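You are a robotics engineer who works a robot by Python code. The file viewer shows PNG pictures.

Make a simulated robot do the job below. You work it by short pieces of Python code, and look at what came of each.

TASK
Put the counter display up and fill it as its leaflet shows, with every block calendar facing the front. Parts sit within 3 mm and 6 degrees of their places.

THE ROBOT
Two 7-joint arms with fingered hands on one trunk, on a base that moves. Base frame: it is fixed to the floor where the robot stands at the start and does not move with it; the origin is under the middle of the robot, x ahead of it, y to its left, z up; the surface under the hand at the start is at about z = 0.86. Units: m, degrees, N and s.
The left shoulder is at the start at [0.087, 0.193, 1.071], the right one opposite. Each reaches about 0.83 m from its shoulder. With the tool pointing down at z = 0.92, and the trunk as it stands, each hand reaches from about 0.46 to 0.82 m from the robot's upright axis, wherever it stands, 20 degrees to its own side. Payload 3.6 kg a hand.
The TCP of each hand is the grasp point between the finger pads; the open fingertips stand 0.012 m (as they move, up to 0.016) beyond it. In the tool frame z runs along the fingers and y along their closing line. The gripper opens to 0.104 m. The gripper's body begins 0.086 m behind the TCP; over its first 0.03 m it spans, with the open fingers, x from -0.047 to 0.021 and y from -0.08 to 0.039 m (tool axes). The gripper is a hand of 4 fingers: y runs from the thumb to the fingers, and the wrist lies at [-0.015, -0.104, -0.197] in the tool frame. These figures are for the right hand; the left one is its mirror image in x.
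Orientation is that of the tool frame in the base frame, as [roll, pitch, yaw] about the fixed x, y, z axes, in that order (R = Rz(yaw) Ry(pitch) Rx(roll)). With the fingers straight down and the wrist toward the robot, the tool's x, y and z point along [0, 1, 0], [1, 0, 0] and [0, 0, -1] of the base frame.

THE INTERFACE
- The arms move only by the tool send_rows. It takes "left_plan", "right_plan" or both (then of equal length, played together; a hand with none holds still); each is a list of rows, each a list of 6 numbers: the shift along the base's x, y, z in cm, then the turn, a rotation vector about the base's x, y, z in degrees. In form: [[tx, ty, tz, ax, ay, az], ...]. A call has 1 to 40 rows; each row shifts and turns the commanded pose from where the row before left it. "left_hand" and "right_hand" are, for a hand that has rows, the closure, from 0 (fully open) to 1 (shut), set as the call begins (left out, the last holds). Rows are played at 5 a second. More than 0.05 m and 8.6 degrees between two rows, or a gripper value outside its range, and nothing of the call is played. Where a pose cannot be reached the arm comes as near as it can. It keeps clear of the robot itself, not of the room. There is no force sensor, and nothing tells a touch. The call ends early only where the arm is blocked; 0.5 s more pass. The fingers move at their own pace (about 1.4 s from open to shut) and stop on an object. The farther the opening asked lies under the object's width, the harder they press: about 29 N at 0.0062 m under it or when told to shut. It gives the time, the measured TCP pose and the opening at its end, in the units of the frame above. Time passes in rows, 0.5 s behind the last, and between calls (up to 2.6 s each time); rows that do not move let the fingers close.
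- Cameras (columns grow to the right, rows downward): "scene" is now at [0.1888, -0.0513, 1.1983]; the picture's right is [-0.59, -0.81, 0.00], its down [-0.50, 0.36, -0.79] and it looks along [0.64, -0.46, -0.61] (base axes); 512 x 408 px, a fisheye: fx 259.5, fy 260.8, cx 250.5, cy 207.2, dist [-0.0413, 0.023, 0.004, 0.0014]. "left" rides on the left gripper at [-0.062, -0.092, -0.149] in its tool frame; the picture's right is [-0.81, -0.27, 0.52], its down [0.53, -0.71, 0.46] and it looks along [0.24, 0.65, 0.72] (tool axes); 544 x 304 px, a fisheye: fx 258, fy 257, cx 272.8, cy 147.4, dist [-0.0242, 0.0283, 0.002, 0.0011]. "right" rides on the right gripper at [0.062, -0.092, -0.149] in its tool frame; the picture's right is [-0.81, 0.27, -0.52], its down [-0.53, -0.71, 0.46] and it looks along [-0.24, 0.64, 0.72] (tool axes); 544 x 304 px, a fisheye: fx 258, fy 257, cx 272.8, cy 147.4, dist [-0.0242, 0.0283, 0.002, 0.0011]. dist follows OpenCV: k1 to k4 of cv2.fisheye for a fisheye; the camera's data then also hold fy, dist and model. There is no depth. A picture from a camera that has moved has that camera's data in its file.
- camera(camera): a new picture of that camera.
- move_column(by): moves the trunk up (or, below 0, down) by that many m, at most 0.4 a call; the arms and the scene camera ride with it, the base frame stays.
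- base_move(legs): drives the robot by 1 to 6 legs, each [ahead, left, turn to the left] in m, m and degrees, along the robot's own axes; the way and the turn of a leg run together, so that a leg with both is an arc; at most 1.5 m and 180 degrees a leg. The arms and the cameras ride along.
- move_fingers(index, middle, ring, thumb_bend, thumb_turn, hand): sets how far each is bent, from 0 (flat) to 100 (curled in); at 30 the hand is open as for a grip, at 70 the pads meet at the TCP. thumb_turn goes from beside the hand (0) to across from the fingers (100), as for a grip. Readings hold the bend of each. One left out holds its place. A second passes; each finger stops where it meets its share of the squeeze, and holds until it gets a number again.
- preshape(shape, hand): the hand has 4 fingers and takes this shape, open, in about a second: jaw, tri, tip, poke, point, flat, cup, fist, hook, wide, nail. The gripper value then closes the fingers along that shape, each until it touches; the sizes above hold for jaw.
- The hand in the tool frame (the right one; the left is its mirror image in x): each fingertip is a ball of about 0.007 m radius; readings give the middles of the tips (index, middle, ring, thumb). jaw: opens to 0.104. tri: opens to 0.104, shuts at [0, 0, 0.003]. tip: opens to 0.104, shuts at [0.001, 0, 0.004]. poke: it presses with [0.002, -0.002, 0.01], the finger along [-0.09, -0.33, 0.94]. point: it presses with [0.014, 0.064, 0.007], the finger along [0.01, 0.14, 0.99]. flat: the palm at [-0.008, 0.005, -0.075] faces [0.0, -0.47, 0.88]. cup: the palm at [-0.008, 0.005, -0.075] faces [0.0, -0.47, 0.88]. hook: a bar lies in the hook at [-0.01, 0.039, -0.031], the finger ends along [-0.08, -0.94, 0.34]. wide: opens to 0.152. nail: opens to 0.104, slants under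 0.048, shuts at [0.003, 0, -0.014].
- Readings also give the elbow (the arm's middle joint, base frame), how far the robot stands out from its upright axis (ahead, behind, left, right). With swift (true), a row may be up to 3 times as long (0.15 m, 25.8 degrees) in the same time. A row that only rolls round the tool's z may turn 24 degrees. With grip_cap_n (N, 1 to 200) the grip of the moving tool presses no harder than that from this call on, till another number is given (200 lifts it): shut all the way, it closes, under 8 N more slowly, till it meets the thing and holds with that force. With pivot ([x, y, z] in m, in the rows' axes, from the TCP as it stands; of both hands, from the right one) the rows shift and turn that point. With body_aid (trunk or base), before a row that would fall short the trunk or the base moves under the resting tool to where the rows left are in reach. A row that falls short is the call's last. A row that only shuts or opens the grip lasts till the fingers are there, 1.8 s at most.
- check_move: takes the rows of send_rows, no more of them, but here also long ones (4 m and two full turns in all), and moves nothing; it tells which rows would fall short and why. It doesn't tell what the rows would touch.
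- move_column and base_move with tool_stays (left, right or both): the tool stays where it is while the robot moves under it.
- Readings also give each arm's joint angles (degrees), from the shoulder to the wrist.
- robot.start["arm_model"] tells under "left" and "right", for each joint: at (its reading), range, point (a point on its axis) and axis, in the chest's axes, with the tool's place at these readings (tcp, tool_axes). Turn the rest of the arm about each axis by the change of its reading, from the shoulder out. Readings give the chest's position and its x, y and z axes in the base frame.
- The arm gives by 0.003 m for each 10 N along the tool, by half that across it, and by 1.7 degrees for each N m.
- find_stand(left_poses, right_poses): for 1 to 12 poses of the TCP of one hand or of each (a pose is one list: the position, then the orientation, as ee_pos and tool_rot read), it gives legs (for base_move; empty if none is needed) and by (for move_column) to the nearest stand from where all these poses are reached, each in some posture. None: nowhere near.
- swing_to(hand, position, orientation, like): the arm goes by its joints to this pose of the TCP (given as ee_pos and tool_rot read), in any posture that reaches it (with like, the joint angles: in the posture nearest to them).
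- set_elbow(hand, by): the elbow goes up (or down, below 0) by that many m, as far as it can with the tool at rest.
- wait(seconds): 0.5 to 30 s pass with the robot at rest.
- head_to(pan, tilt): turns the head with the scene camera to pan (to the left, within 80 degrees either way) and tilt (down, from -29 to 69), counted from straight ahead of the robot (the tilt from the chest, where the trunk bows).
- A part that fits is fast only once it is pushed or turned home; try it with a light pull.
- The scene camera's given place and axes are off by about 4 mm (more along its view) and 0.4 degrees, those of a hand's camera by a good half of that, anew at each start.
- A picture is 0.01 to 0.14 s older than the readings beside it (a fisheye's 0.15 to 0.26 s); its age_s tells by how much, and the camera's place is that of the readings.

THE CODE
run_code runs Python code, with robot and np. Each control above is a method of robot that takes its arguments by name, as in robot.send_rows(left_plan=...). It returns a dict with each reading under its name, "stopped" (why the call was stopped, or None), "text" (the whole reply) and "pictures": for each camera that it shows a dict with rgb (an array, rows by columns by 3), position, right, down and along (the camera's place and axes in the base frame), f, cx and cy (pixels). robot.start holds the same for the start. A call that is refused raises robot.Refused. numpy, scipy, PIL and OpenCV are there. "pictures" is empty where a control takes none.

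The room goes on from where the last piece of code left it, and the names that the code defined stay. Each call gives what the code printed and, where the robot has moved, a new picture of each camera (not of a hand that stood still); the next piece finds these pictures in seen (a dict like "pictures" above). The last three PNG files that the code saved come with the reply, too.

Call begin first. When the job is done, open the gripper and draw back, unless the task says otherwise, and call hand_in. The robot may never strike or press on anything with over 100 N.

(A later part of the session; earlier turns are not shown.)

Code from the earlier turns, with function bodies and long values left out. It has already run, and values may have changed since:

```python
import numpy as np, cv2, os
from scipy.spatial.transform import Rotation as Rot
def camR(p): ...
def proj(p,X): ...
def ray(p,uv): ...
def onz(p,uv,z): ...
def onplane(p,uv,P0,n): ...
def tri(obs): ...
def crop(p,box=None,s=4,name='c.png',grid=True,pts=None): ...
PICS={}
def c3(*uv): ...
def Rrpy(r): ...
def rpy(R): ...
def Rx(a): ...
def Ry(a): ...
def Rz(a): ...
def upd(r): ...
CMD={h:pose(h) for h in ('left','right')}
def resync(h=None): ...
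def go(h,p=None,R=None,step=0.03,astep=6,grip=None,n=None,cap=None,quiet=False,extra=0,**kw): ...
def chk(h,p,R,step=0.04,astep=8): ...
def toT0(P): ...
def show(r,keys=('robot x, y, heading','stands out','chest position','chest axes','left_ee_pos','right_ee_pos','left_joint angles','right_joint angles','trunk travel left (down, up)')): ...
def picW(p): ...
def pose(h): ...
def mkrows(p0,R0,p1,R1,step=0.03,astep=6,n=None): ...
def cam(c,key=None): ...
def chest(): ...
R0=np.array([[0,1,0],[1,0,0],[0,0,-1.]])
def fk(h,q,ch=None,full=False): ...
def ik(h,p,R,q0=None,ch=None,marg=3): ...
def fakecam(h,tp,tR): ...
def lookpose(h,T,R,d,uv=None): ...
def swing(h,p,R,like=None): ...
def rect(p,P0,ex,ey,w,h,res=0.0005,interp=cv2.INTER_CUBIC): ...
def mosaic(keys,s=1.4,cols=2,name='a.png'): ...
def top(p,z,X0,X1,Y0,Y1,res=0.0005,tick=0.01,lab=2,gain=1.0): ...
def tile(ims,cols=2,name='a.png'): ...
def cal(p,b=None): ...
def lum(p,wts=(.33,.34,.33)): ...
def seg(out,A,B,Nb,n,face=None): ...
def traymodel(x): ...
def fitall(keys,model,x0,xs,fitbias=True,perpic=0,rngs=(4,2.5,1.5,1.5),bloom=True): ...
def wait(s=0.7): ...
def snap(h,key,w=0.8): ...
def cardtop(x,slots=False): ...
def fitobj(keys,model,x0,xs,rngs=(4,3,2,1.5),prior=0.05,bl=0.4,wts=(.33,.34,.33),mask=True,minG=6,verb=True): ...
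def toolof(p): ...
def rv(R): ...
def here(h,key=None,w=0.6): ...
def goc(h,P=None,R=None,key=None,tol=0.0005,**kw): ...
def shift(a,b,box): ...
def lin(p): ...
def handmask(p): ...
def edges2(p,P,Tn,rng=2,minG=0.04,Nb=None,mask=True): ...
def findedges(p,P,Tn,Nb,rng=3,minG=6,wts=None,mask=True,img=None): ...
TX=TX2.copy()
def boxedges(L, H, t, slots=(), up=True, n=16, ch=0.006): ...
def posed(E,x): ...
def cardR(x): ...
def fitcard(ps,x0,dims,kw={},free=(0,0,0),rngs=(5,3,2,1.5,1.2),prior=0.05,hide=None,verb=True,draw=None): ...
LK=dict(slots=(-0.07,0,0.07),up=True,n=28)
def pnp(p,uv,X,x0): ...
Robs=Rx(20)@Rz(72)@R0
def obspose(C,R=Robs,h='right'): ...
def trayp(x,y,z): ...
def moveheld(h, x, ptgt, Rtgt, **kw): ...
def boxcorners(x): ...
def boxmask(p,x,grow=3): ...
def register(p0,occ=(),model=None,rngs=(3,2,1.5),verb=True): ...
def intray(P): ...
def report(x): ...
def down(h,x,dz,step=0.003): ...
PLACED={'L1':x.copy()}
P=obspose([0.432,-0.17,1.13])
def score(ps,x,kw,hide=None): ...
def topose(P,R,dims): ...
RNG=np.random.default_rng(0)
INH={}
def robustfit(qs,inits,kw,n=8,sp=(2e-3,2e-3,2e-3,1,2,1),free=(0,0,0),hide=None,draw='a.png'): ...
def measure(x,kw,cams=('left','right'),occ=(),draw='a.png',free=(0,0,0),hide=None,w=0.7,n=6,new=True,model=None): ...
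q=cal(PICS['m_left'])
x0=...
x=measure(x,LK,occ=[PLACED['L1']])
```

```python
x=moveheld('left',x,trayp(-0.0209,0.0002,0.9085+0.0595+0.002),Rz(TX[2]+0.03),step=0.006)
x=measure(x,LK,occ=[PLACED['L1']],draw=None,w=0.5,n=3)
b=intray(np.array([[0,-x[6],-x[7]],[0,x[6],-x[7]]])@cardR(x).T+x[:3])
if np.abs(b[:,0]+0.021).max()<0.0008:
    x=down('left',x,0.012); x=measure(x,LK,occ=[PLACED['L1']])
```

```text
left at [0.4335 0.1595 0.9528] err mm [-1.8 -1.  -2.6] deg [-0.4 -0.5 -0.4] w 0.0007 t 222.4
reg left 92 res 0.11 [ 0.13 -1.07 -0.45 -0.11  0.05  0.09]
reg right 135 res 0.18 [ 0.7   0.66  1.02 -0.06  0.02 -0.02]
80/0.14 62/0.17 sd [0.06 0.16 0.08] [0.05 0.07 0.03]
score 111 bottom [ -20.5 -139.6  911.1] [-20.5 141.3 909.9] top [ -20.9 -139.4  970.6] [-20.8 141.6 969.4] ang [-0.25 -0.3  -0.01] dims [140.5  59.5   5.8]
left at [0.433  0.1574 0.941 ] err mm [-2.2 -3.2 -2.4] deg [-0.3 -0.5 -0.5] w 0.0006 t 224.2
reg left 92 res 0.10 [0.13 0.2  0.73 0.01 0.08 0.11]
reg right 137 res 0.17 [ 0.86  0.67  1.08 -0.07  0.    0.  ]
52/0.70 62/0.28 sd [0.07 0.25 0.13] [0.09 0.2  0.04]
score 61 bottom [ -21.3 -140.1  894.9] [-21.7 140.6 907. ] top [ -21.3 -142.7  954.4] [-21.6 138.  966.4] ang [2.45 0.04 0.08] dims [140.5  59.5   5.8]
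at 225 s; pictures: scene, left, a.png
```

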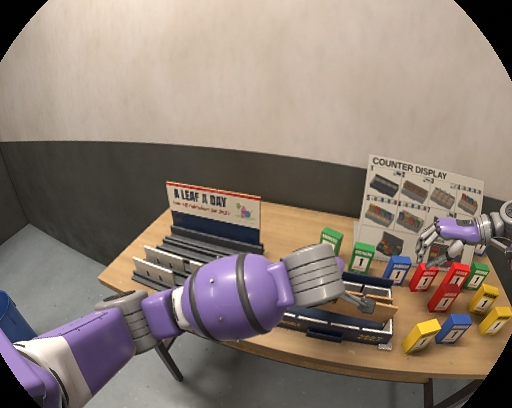

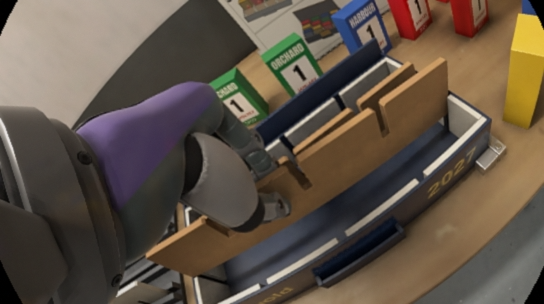

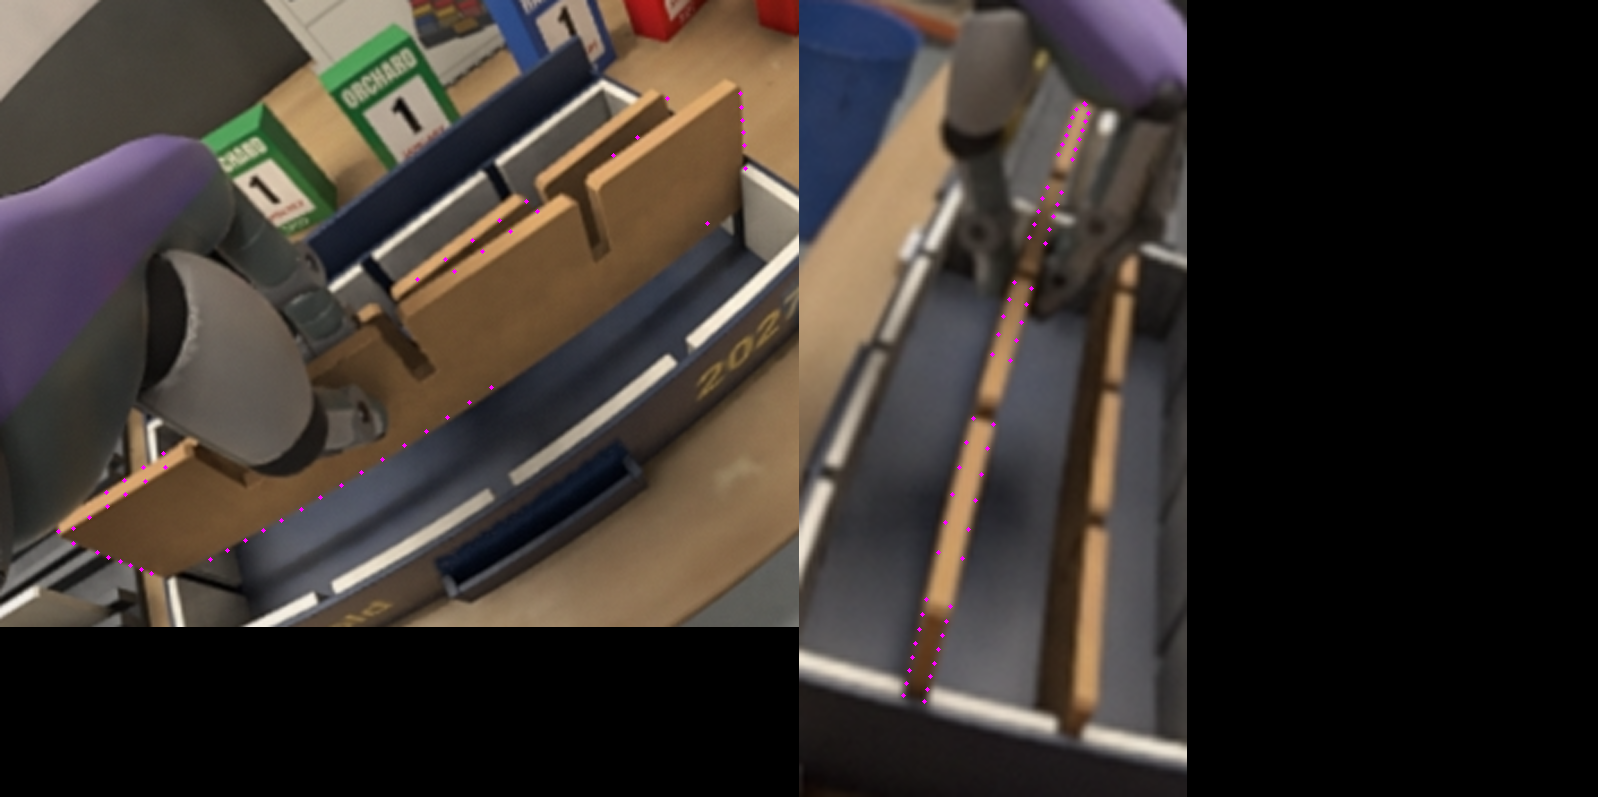

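```python
INH.clear(); xi=x.copy(); xi[3]=4; xi[2]-=0.003; xi[1]-=0.001
x=measure(xi,LK,occ=[PLACED['L1']],new=False,n=10)
q=register('m_left',[x,PLACED['L1']])
pts=proj(q,[trayp(-0.025,0.1373,0.9085),trayp(-0.025,0.1415,0.9085),trayp(-0.017,0.1373,0.9085),trayp(-0.017,0.1415,0.9085)])
crop(q,(135,225,245,304),s=12,name='b.png',pts=pts)
```

```text
reg left 92 res 0.10 [0.13 0.2  0.73 0.01 0.08 0.11]
reg right 137 res 0.17 [ 0.86  0.67  1.08 -0.07  0.    0.  ]
75/0.15 59/0.18 sd [0.07 0.26 0.08] [0.06 0.07 0.04]
score 104 bottom [ -20.  -137.5  886.1] [-20.4 142.6 908.3] top [ -21.1 -142.2  945.4] [-21.5 137.9 967.6] ang [ 4.53 -1.07  0.04] dims [140.5  59.5   5.8]
reg left 93 res 0.10 [0.12 0.19 0.73 0.01 0.08 0.11]
at 225 s; pictures: a.png, b.png
```

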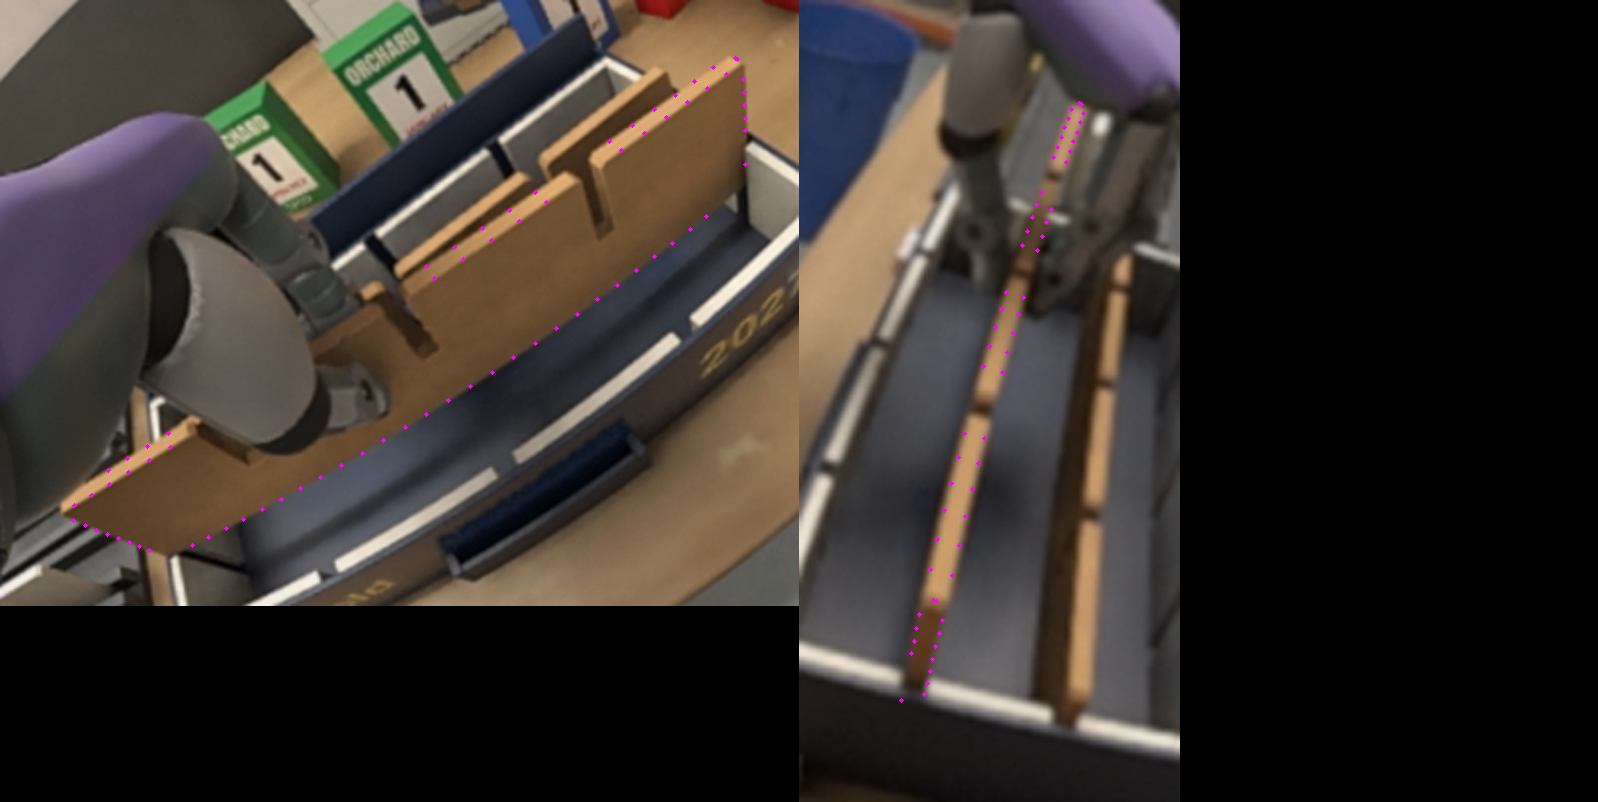

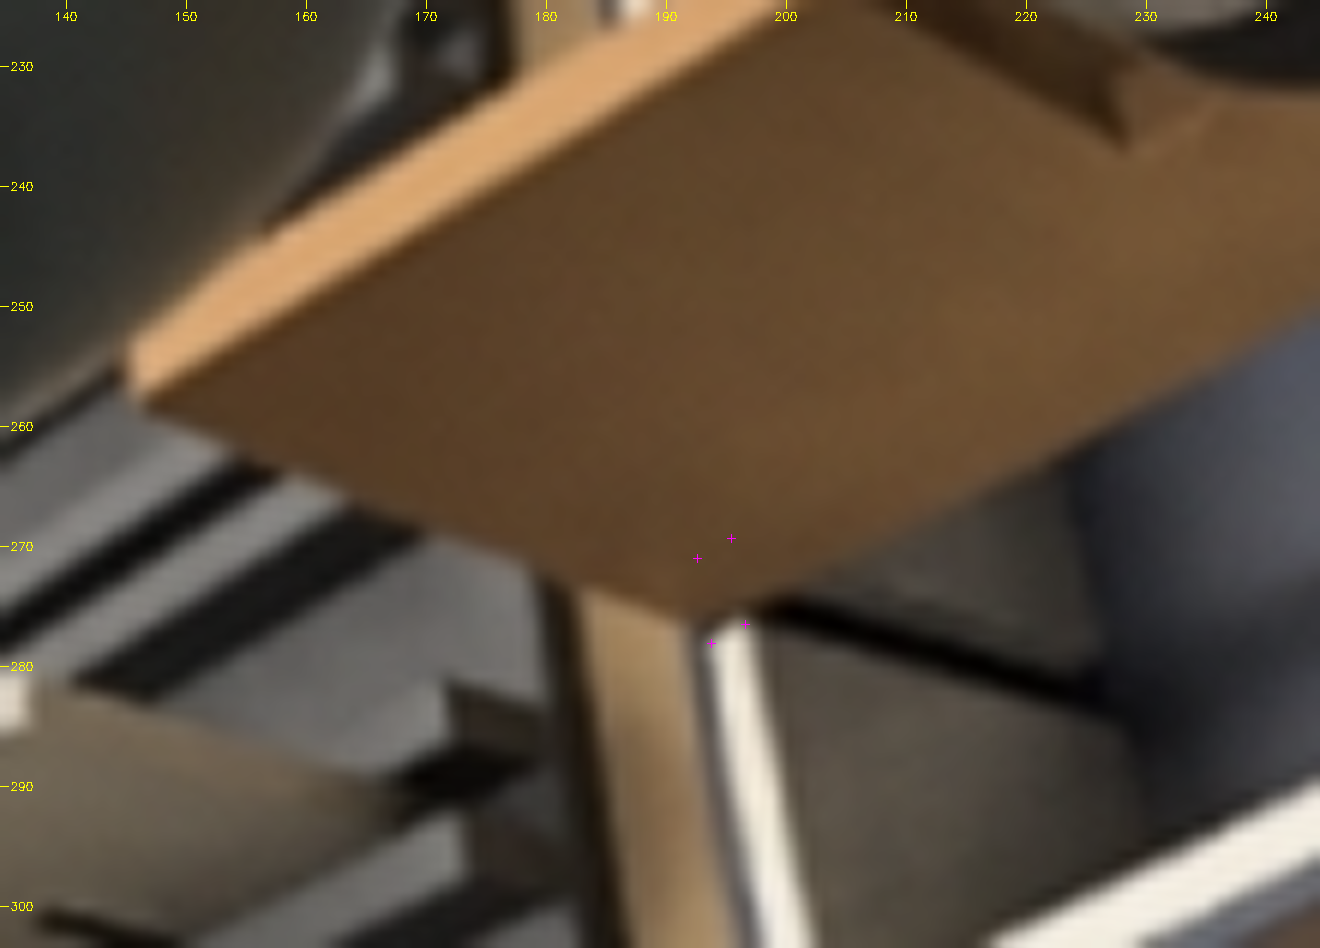

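```python
def target_by_corner(x,end,Pc,R):
    # centre-top position so that the bottom corner (end=+1 left, -1 right) lies at Pc
    return np.array(Pc)-R@np.array([0,end*x[6],-x[7]])
R=Rz(TX[2])@Rx(1.3); 
x=moveheld('left',x,target_by_corner(x,1,trayp(-0.0208,0.1402,0.9098),R),R,step=0.002,astep=0.8)
x=measure(x,LK,occ=[PLACED['L1']],n=8)
q=register('m_left',[x,PLACED['L1']])
pts=proj(q,[trayp(-0.025,0.1373,0.9085),trayp(-0.025,0.1415,0.9085),trayp(-0.017,0.1373,0.9085),trayp(-0.017,0.1415,0.9085)])
a=crop(q,(170,250,230,304),s=12,name=None,pts=pts)
pts=proj(q,[trayp(-0.025,-0.1373,0.9085),trayp(-0.025,-0.1415,0.9085)])
b=crop(q,(420,75,480,129),s=12,name=None,pts=pts); tile([a,b],name='b.png')
```

```text
left at [0.4343 0.159  0.9507] err mm [-1.3 -1.3 -0.7] deg [ 0.  -0.2 -0.3] w 0.0006 t 226.1
reg left 95 res 0.11 [ 0.17 -0.2   0.18 -0.09  0.04  0.03]
reg right 136 res 0.17 [ 0.76  0.62  1.14 -0.06  0.02 -0.01]
80/0.15 56/0.15 sd [0.07 0.17 0.09] [0.05 0.07 0.04]
score 107 bottom [ -20.1 -141.2  907.6] [-21.1 139.8 906.2] top [ -19.7 -140.9  967.1] [-20.7 140.1 965.7] ang [-0.28  0.35  0.19] dims [140.5  59.5   5.8]
reg left 95 res 0.12 [ 0.18 -0.2   0.18 -0.09  0.04  0.03]
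at 227 s; pictures: scene, left, a.png, b.png
```

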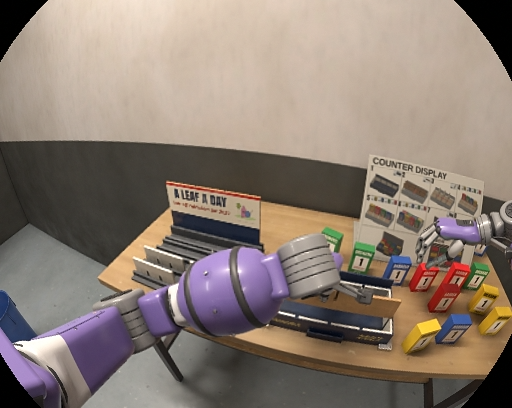

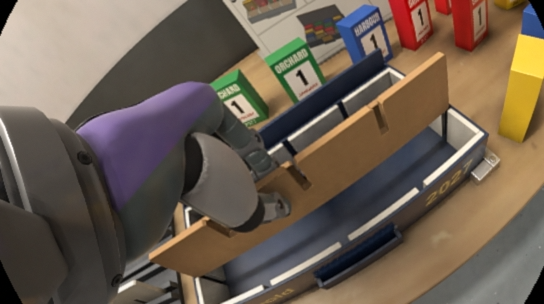

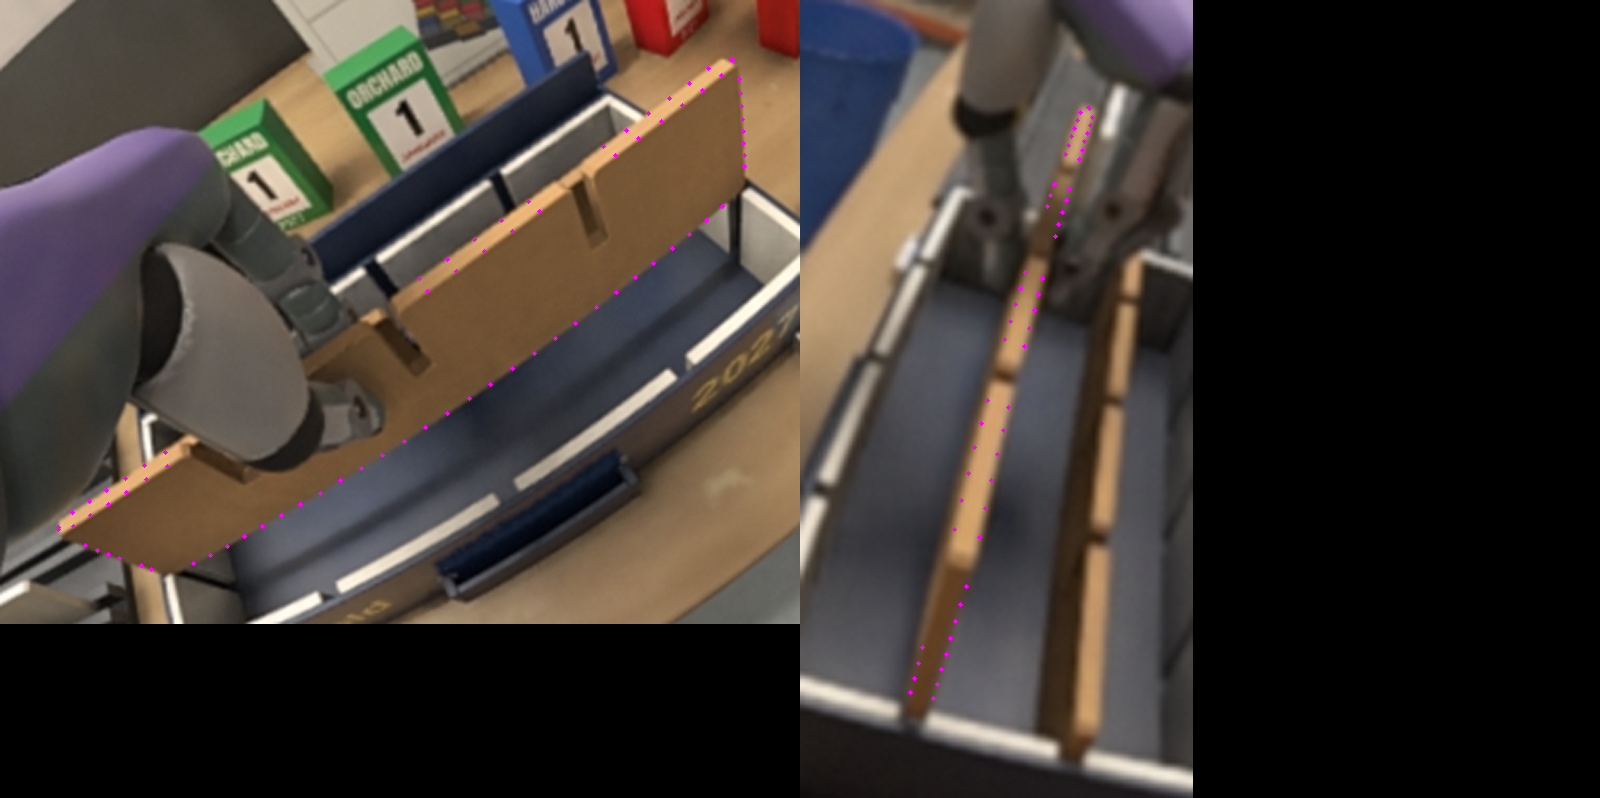

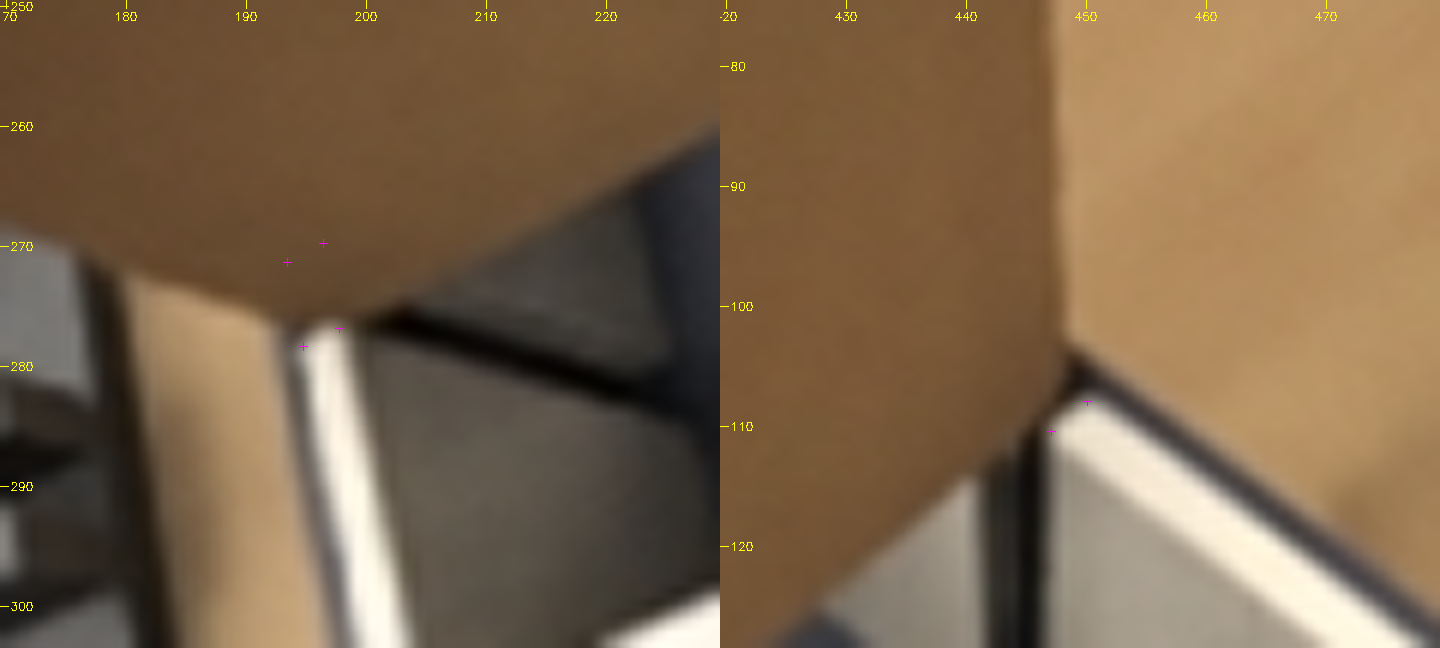

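```python
x=moveheld('left',x,trayp(-0.021,-0.0001,x[2]-0.001),Rz(TX[2]),step=0.002)
x=down('left',x,0.007,0.002); x=measure(x,LK,occ=[PLACED['L1']],n=8)
```

```text
left at [0.4323 0.1602 0.9497] err mm [-2.7 -0.4 -0.9] deg [-0.2  0.2 -0.1] w 0.0005 t 227.3
left at [0.4325 0.159  0.9419] err mm [-2.5 -1.7 -1.7] deg [-0.3 -0.  -0.2] w 0.0005 t 228.5
reg left 92 res 0.11 [ 0.21 -0.53 -0.37 -0.13  0.08 -0.08]
reg right 134 res 0.16 [ 0.87  0.53  1.09 -0.08 -0.   -0.01]
75/0.16 58/0.16 sd [0.07 0.24 0.1 ] [0.06 0.07 0.04]
score 103 bottom [ -20.1 -140.2  894. ] [-21.7 140.6 905.9] top [ -20.7 -142.7  953.5] [-22.3 138.1 965.3] ang [ 2.42 -0.59  0.31] dims [140.5  59.5   5.8]
at 229 s; pictures: scene, left, a.png
```

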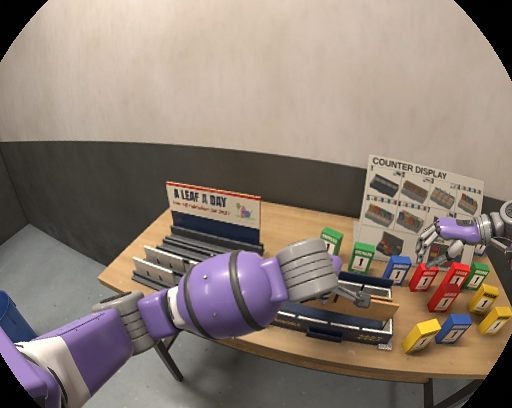

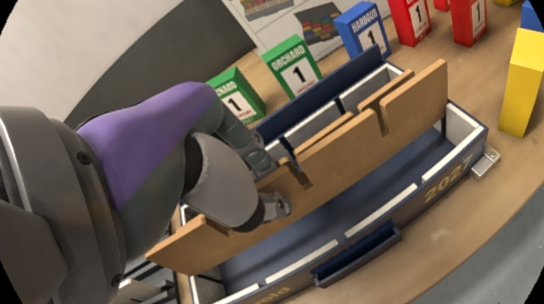

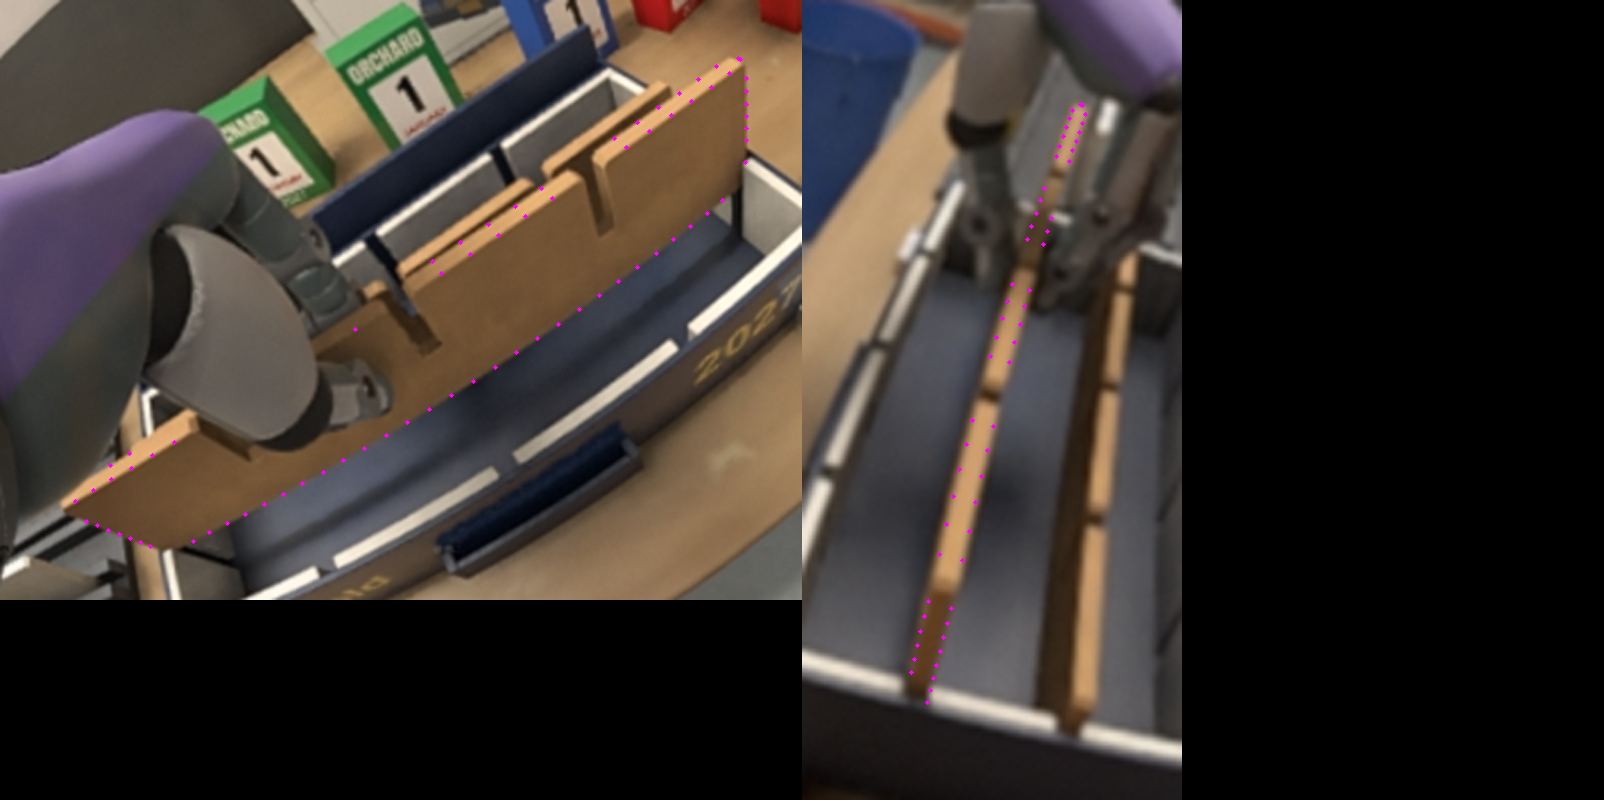

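```python
q=register('m_left',[x,PLACED['L1']]); q2=register('m_right',[x,PLACED['L1']])
pts=proj(q,[trayp(-0.025,0.1373,0.9085),trayp(-0.025,0.1415,0.9085)])
im=dict(q); im['rgb']=np.clip(255*(q['rgb']/255.)**0.65,0,255).astype(np.uint8)
a=crop(im,(170,250,230,304),s=13,name=None,pts=pts)
u=proj(q2,trayp(-0.021,0.14,0.9085))[0]
im=dict(q2); im['rgb']=np.clip(255*(q2['rgb']/255.)**0.65,0,255).astype(np.uint8)
b=crop(im,(u[0]-30,u[1]-27,u[0]+30,u[1]+27),s=13,name=None,pts=proj(q2,[trayp(-0.025,0.1373,0.9085),trayp(-0.017,0.1373,0.9085)])); tile([a,b],name='b.png')
tile([top(cal(PICS[k]),0.9085,0.41,0.50,0.255,0.295,res=0.0001,tick=0.002,lab=5) for k in ('cr2','cr3','cl5','cl4')],cols=4,name='c.png')
```

```text
reg left 93 res 0.11 [ 0.2  -0.53 -0.37 -0.13  0.09 -0.08]
reg right 136 res 0.16 [ 0.92  0.56  1.12 -0.08 -0.01 -0.01]
at 229 s; pictures: b.png, c.png
```

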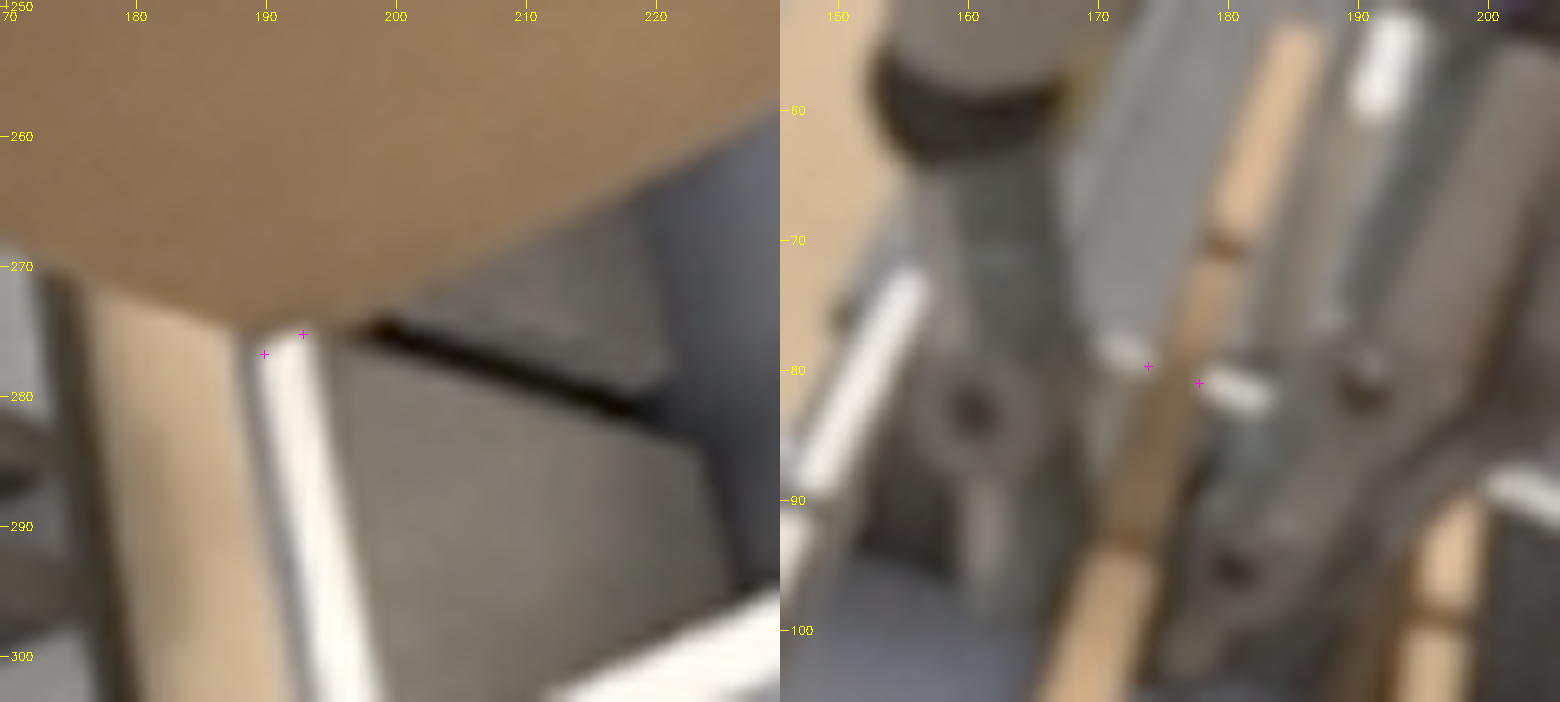

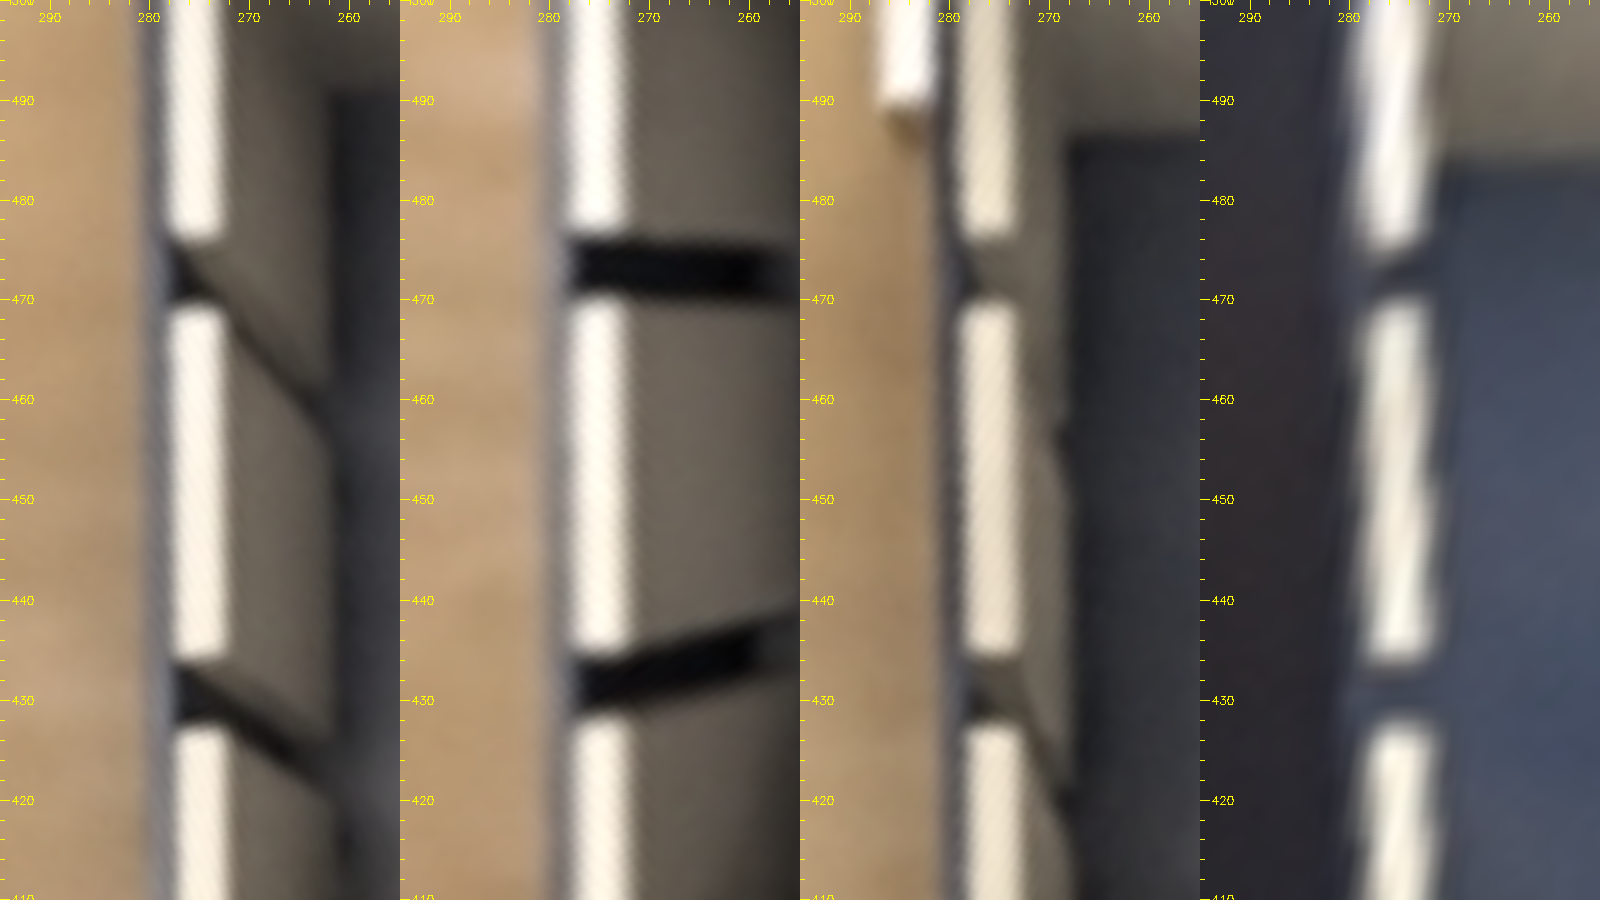

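```python
R=Rz(TX[2]-0.08)@Rx(0.6)
x=moveheld('left',x,target_by_corner(x,-1,trayp(-0.021,-0.1405,0.897),R),R,step=0.002,astep=0.6)
x=measure(x,LK,occ=[PLACED['L1']],n=8)
```

```text
left at [0.433  0.1575 0.9389] err mm [-2.6 -4.2 -2.4] deg [-0.3 -0.3 -0.4] w 0.0006 t 230.4
reg left 92 res 0.12 [-0.86 -0.63  0.78 -0.08  0.04  0.03]
reg right 139 res 0.17 [ 0.86  0.81  1.13 -0.05  0.    0.01]
73/0.13 59/0.17 sd [0.07 0.25 0.09] [0.07 0.07 0.04]
score 100 bottom [ -20.1 -138.9  886.9] [-21.4 141.5 905.2] top [ -20.1 -142.7  946.3] [-21.5 137.7 964.6] ang [ 3.74 -0.03  0.27] dims [140.5  59.5   5.8]
at 231 s; pictures: scene, left, a.png
```

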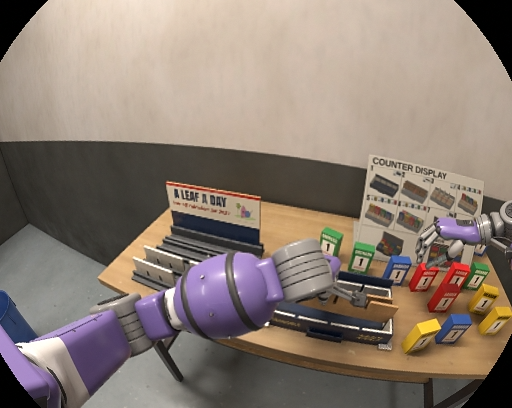

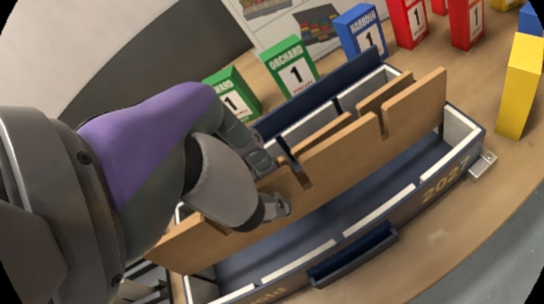

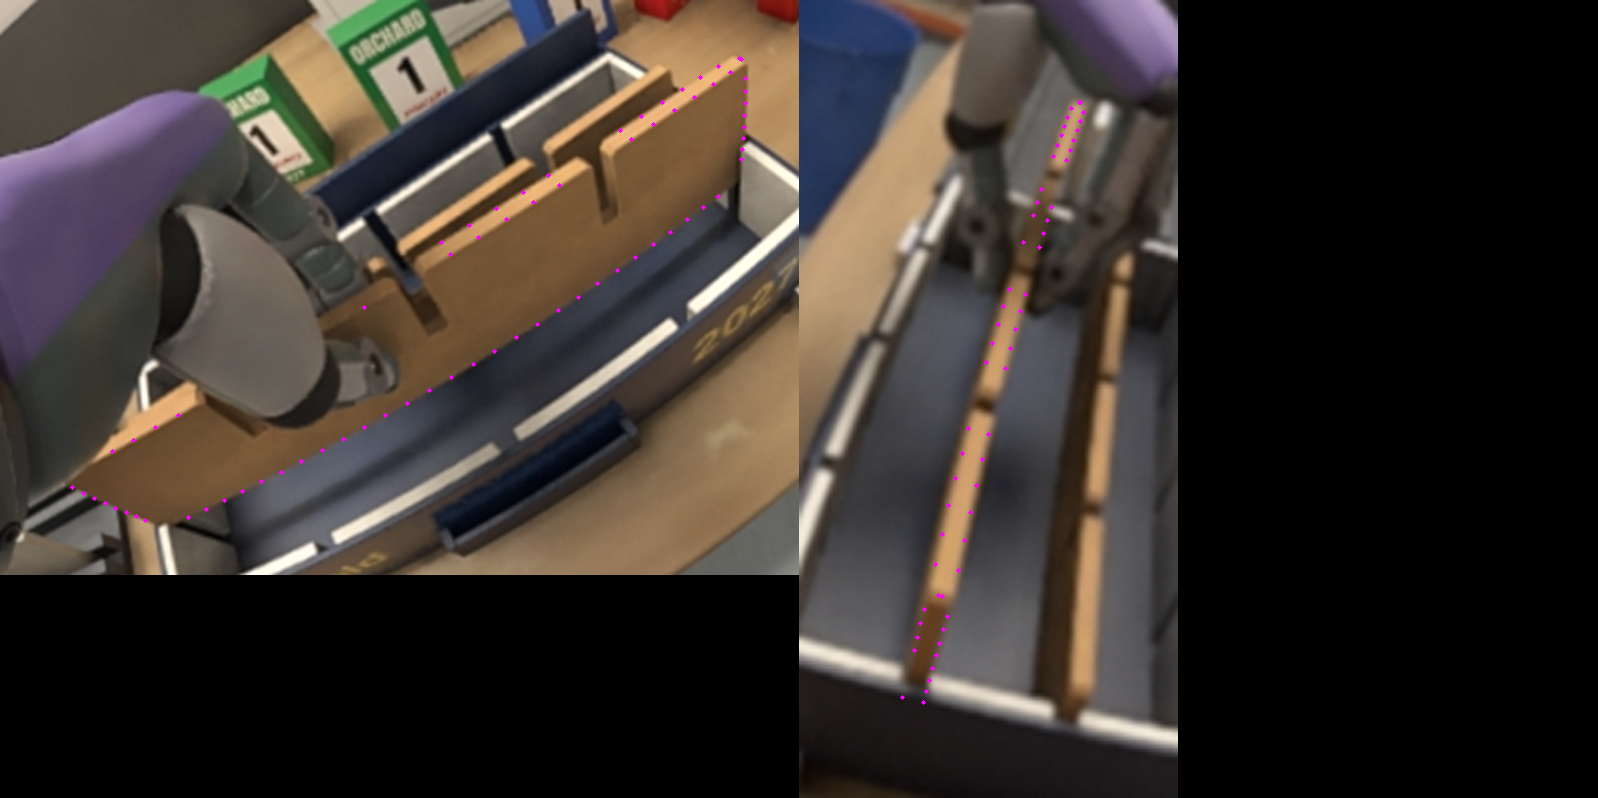

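```python
cp,cR=CMD['left']
go('left',cp+[0.0007,-0.0005,0.004],Rz(-0.6)@cR,n=4)
x[2]+=0.004; x=measure(x,LK,occ=[PLACED['L1']],n=8)
```

```text
left at [0.434  0.1582 0.943 ] err mm [-2.4 -3.1 -2.3] deg [-0.2 -0.   0.1] w 0.0008 t 232.1
reg left 94 res 0.13 [ 0.18 -0.55 -0.26 -0.09  0.05  0.01]
reg right 133 res 0.17 [ 0.76  0.82  1.05 -0.04  0.01  0.01]
72/0.14 58/0.16 sd [0.08 0.24 0.11] [0.06 0.07 0.04]
score 104 bottom [ -20.3 -140.2  895.5] [-21.7 140.6 905.7] top [ -18.9 -142.3  954.9] [-20.2 138.5 965.1] ang [2.07 1.35 0.3 ] dims [140.5  59.5   5.8]
at 233 s; pictures: scene, left, a.png
```

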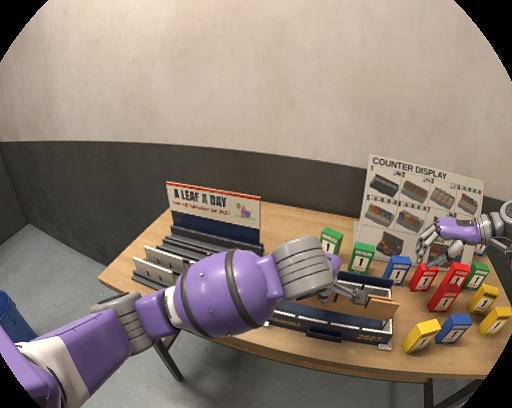

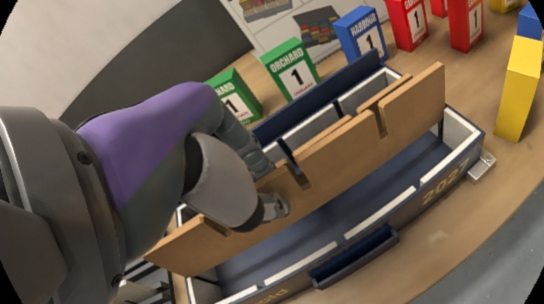

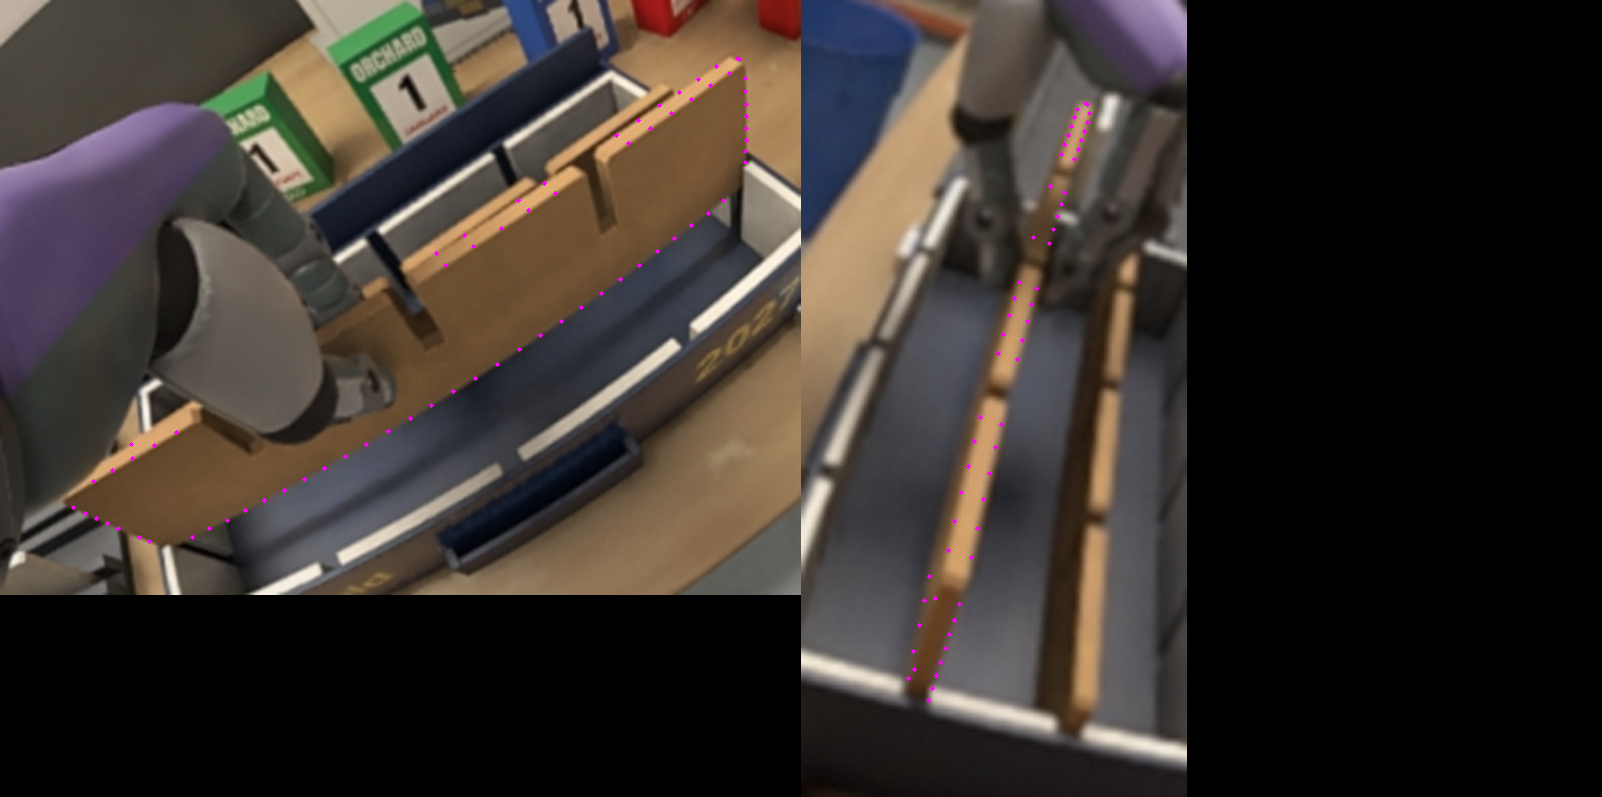

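```python
cp,cR=CMD['left']
go('left',cp+[-0.001,0,0.0055],Rx(0.5)@Rz(0.4)@cR,n=4)
x[2]+=0.005; x[3]=1; x=measure(x,LK,occ=[PLACED['L1']],n=8,draw=None)
```

```text
left at [0.4328 0.1583 0.9497] err mm [-2.5 -3.  -1.1] deg [-0.4  0.1 -0.3] w 0.0002 t 234.1
reg left 95 res 0.09 [ 0.56  0.06 -0.57 -0.05  0.07 -0.01]
reg right 134 res 0.18 [ 0.7   0.79  1.08 -0.04  0.01  0.01]
79/0.15 61/0.17 sd [0.07 0.18 0.09] [0.05 0.07 0.04]
score 105 bottom [ -19.5 -140.6  908.9] [-21.3 140.3 905.3] top [ -20.1 -139.9  968.4] [-21.9 141.1 964.8] ang [-0.74 -0.52  0.37] dims [140.5  59.5   5.8]
at 235 s; pictures: scene, left
```

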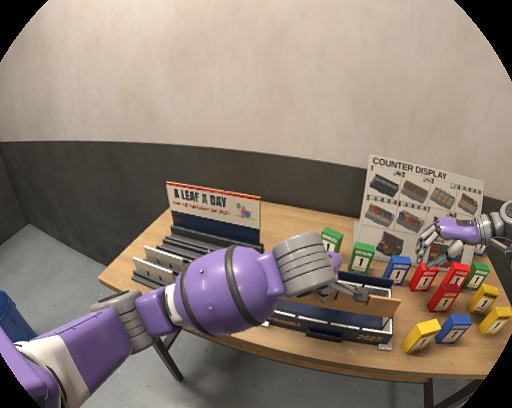

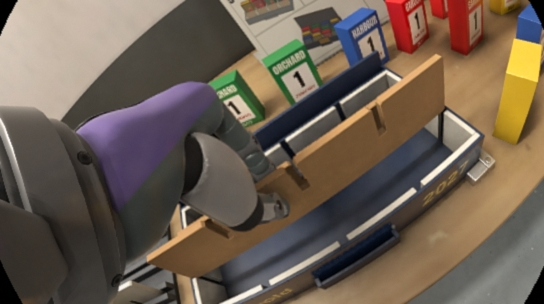

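```python
cp,cR=CMD['left']
go('left',cp+[0,0,0.009],Rx(1.5)@cR,n=4)
x[2]+=0.009; x=measure(x,LK,occ=[PLACED['L1']],n=8,draw=None,w=1.5)
x=measure(x,LK,occ=[PLACED['L1']],n=2,draw=None,w=2)
```

```text
left at [0.4318 0.1603 0.9572] err mm [-3.5 -1.  -2.6] deg [-0.1 -0.5 -0.2] w 0.0003 t 236.0
reg left 94 res 0.10 [ 1.03 -0.32  0.34 -0.11  0.11 -0.13]
reg right 137 res 0.14 [ 0.87  0.58  1.17 -0.02 -0.04 -0.04]
69/0.25 38/0.74 sd [0.13 0.35 0.16] [0.06 0.11 0.05]
score 59 bottom [ -20.5 -137.1  911.6] [-15.3 143.8 909.7] top [ -20.7 -136.7  971.1] [-15.4 144.2 969.2] ang [-0.39 -0.12 -1.07] dims [140.5  59.5   5.8]
reg left 93 res 0.12 [ 1.07 -0.33  0.33 -0.11  0.11 -0.13]
reg right 138 res 0.16 [ 0.93  0.63  1.2  -0.01 -0.05 -0.04]
69/0.23 30/0.15 sd [0.09 0.33 0.13] [0.06 0.08 0.05]
score 76 bottom [ -21.5 -132.9  914. ] [-12.5 147.8 904.9] top [ -21.2 -131.   973.4] [-12.2 149.7 964.4] ang [-1.85  0.21 -1.85] dims [140.5  59.5   5.8]
at 239 s; pictures: scene, left
```

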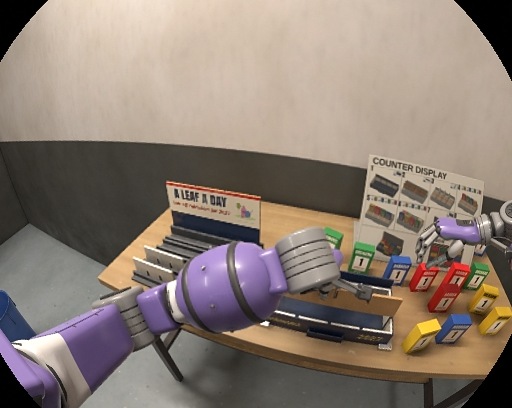

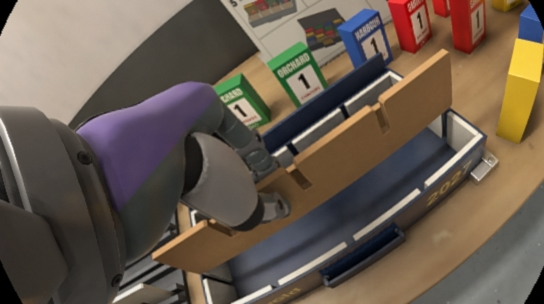

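```python
q=register('m_left',[x,PLACED['L1']]); INH.clear()
x0,e=pnp(q,np.array([(450,51.5),(154,261),(452,107),(199,276)]),[(-.003,-.14,0),(-.003,.14,0),(-.003,-.139,-.059),(-.003,.139,-.059)],x[:6]); print(x0)
x=measure(np.r_[x0,x[6:]],LK,occ=[PLACED['L1']],new=False,n=14)
```

```text
reg left 97 res 0.12 [ 1.06 -0.33  0.33 -0.11  0.11 -0.13]
[ 0.4292  0.139   0.9751 -2.1135 -0.8456 -1.3505]
reg left 93 res 0.13 [ 1.1  -0.34  0.32 -0.11  0.1  -0.12]
reg right 138 res 0.16 [ 0.87  0.67  1.2  -0.01 -0.04 -0.03]
80/0.17 59/0.17 sd [0.07 0.17 0.09] [0.05 0.07 0.04]
score 112 bottom [ -25.6 -140.   920.6] [-16.2 140.7 910.9] top [ -27.2 -137.9  980. ] [-17.7 142.8 970.4] ang [-1.97 -1.57 -1.9 ] dims [140.5  59.5   5.8]
at 239 s; pictures: a.png
```

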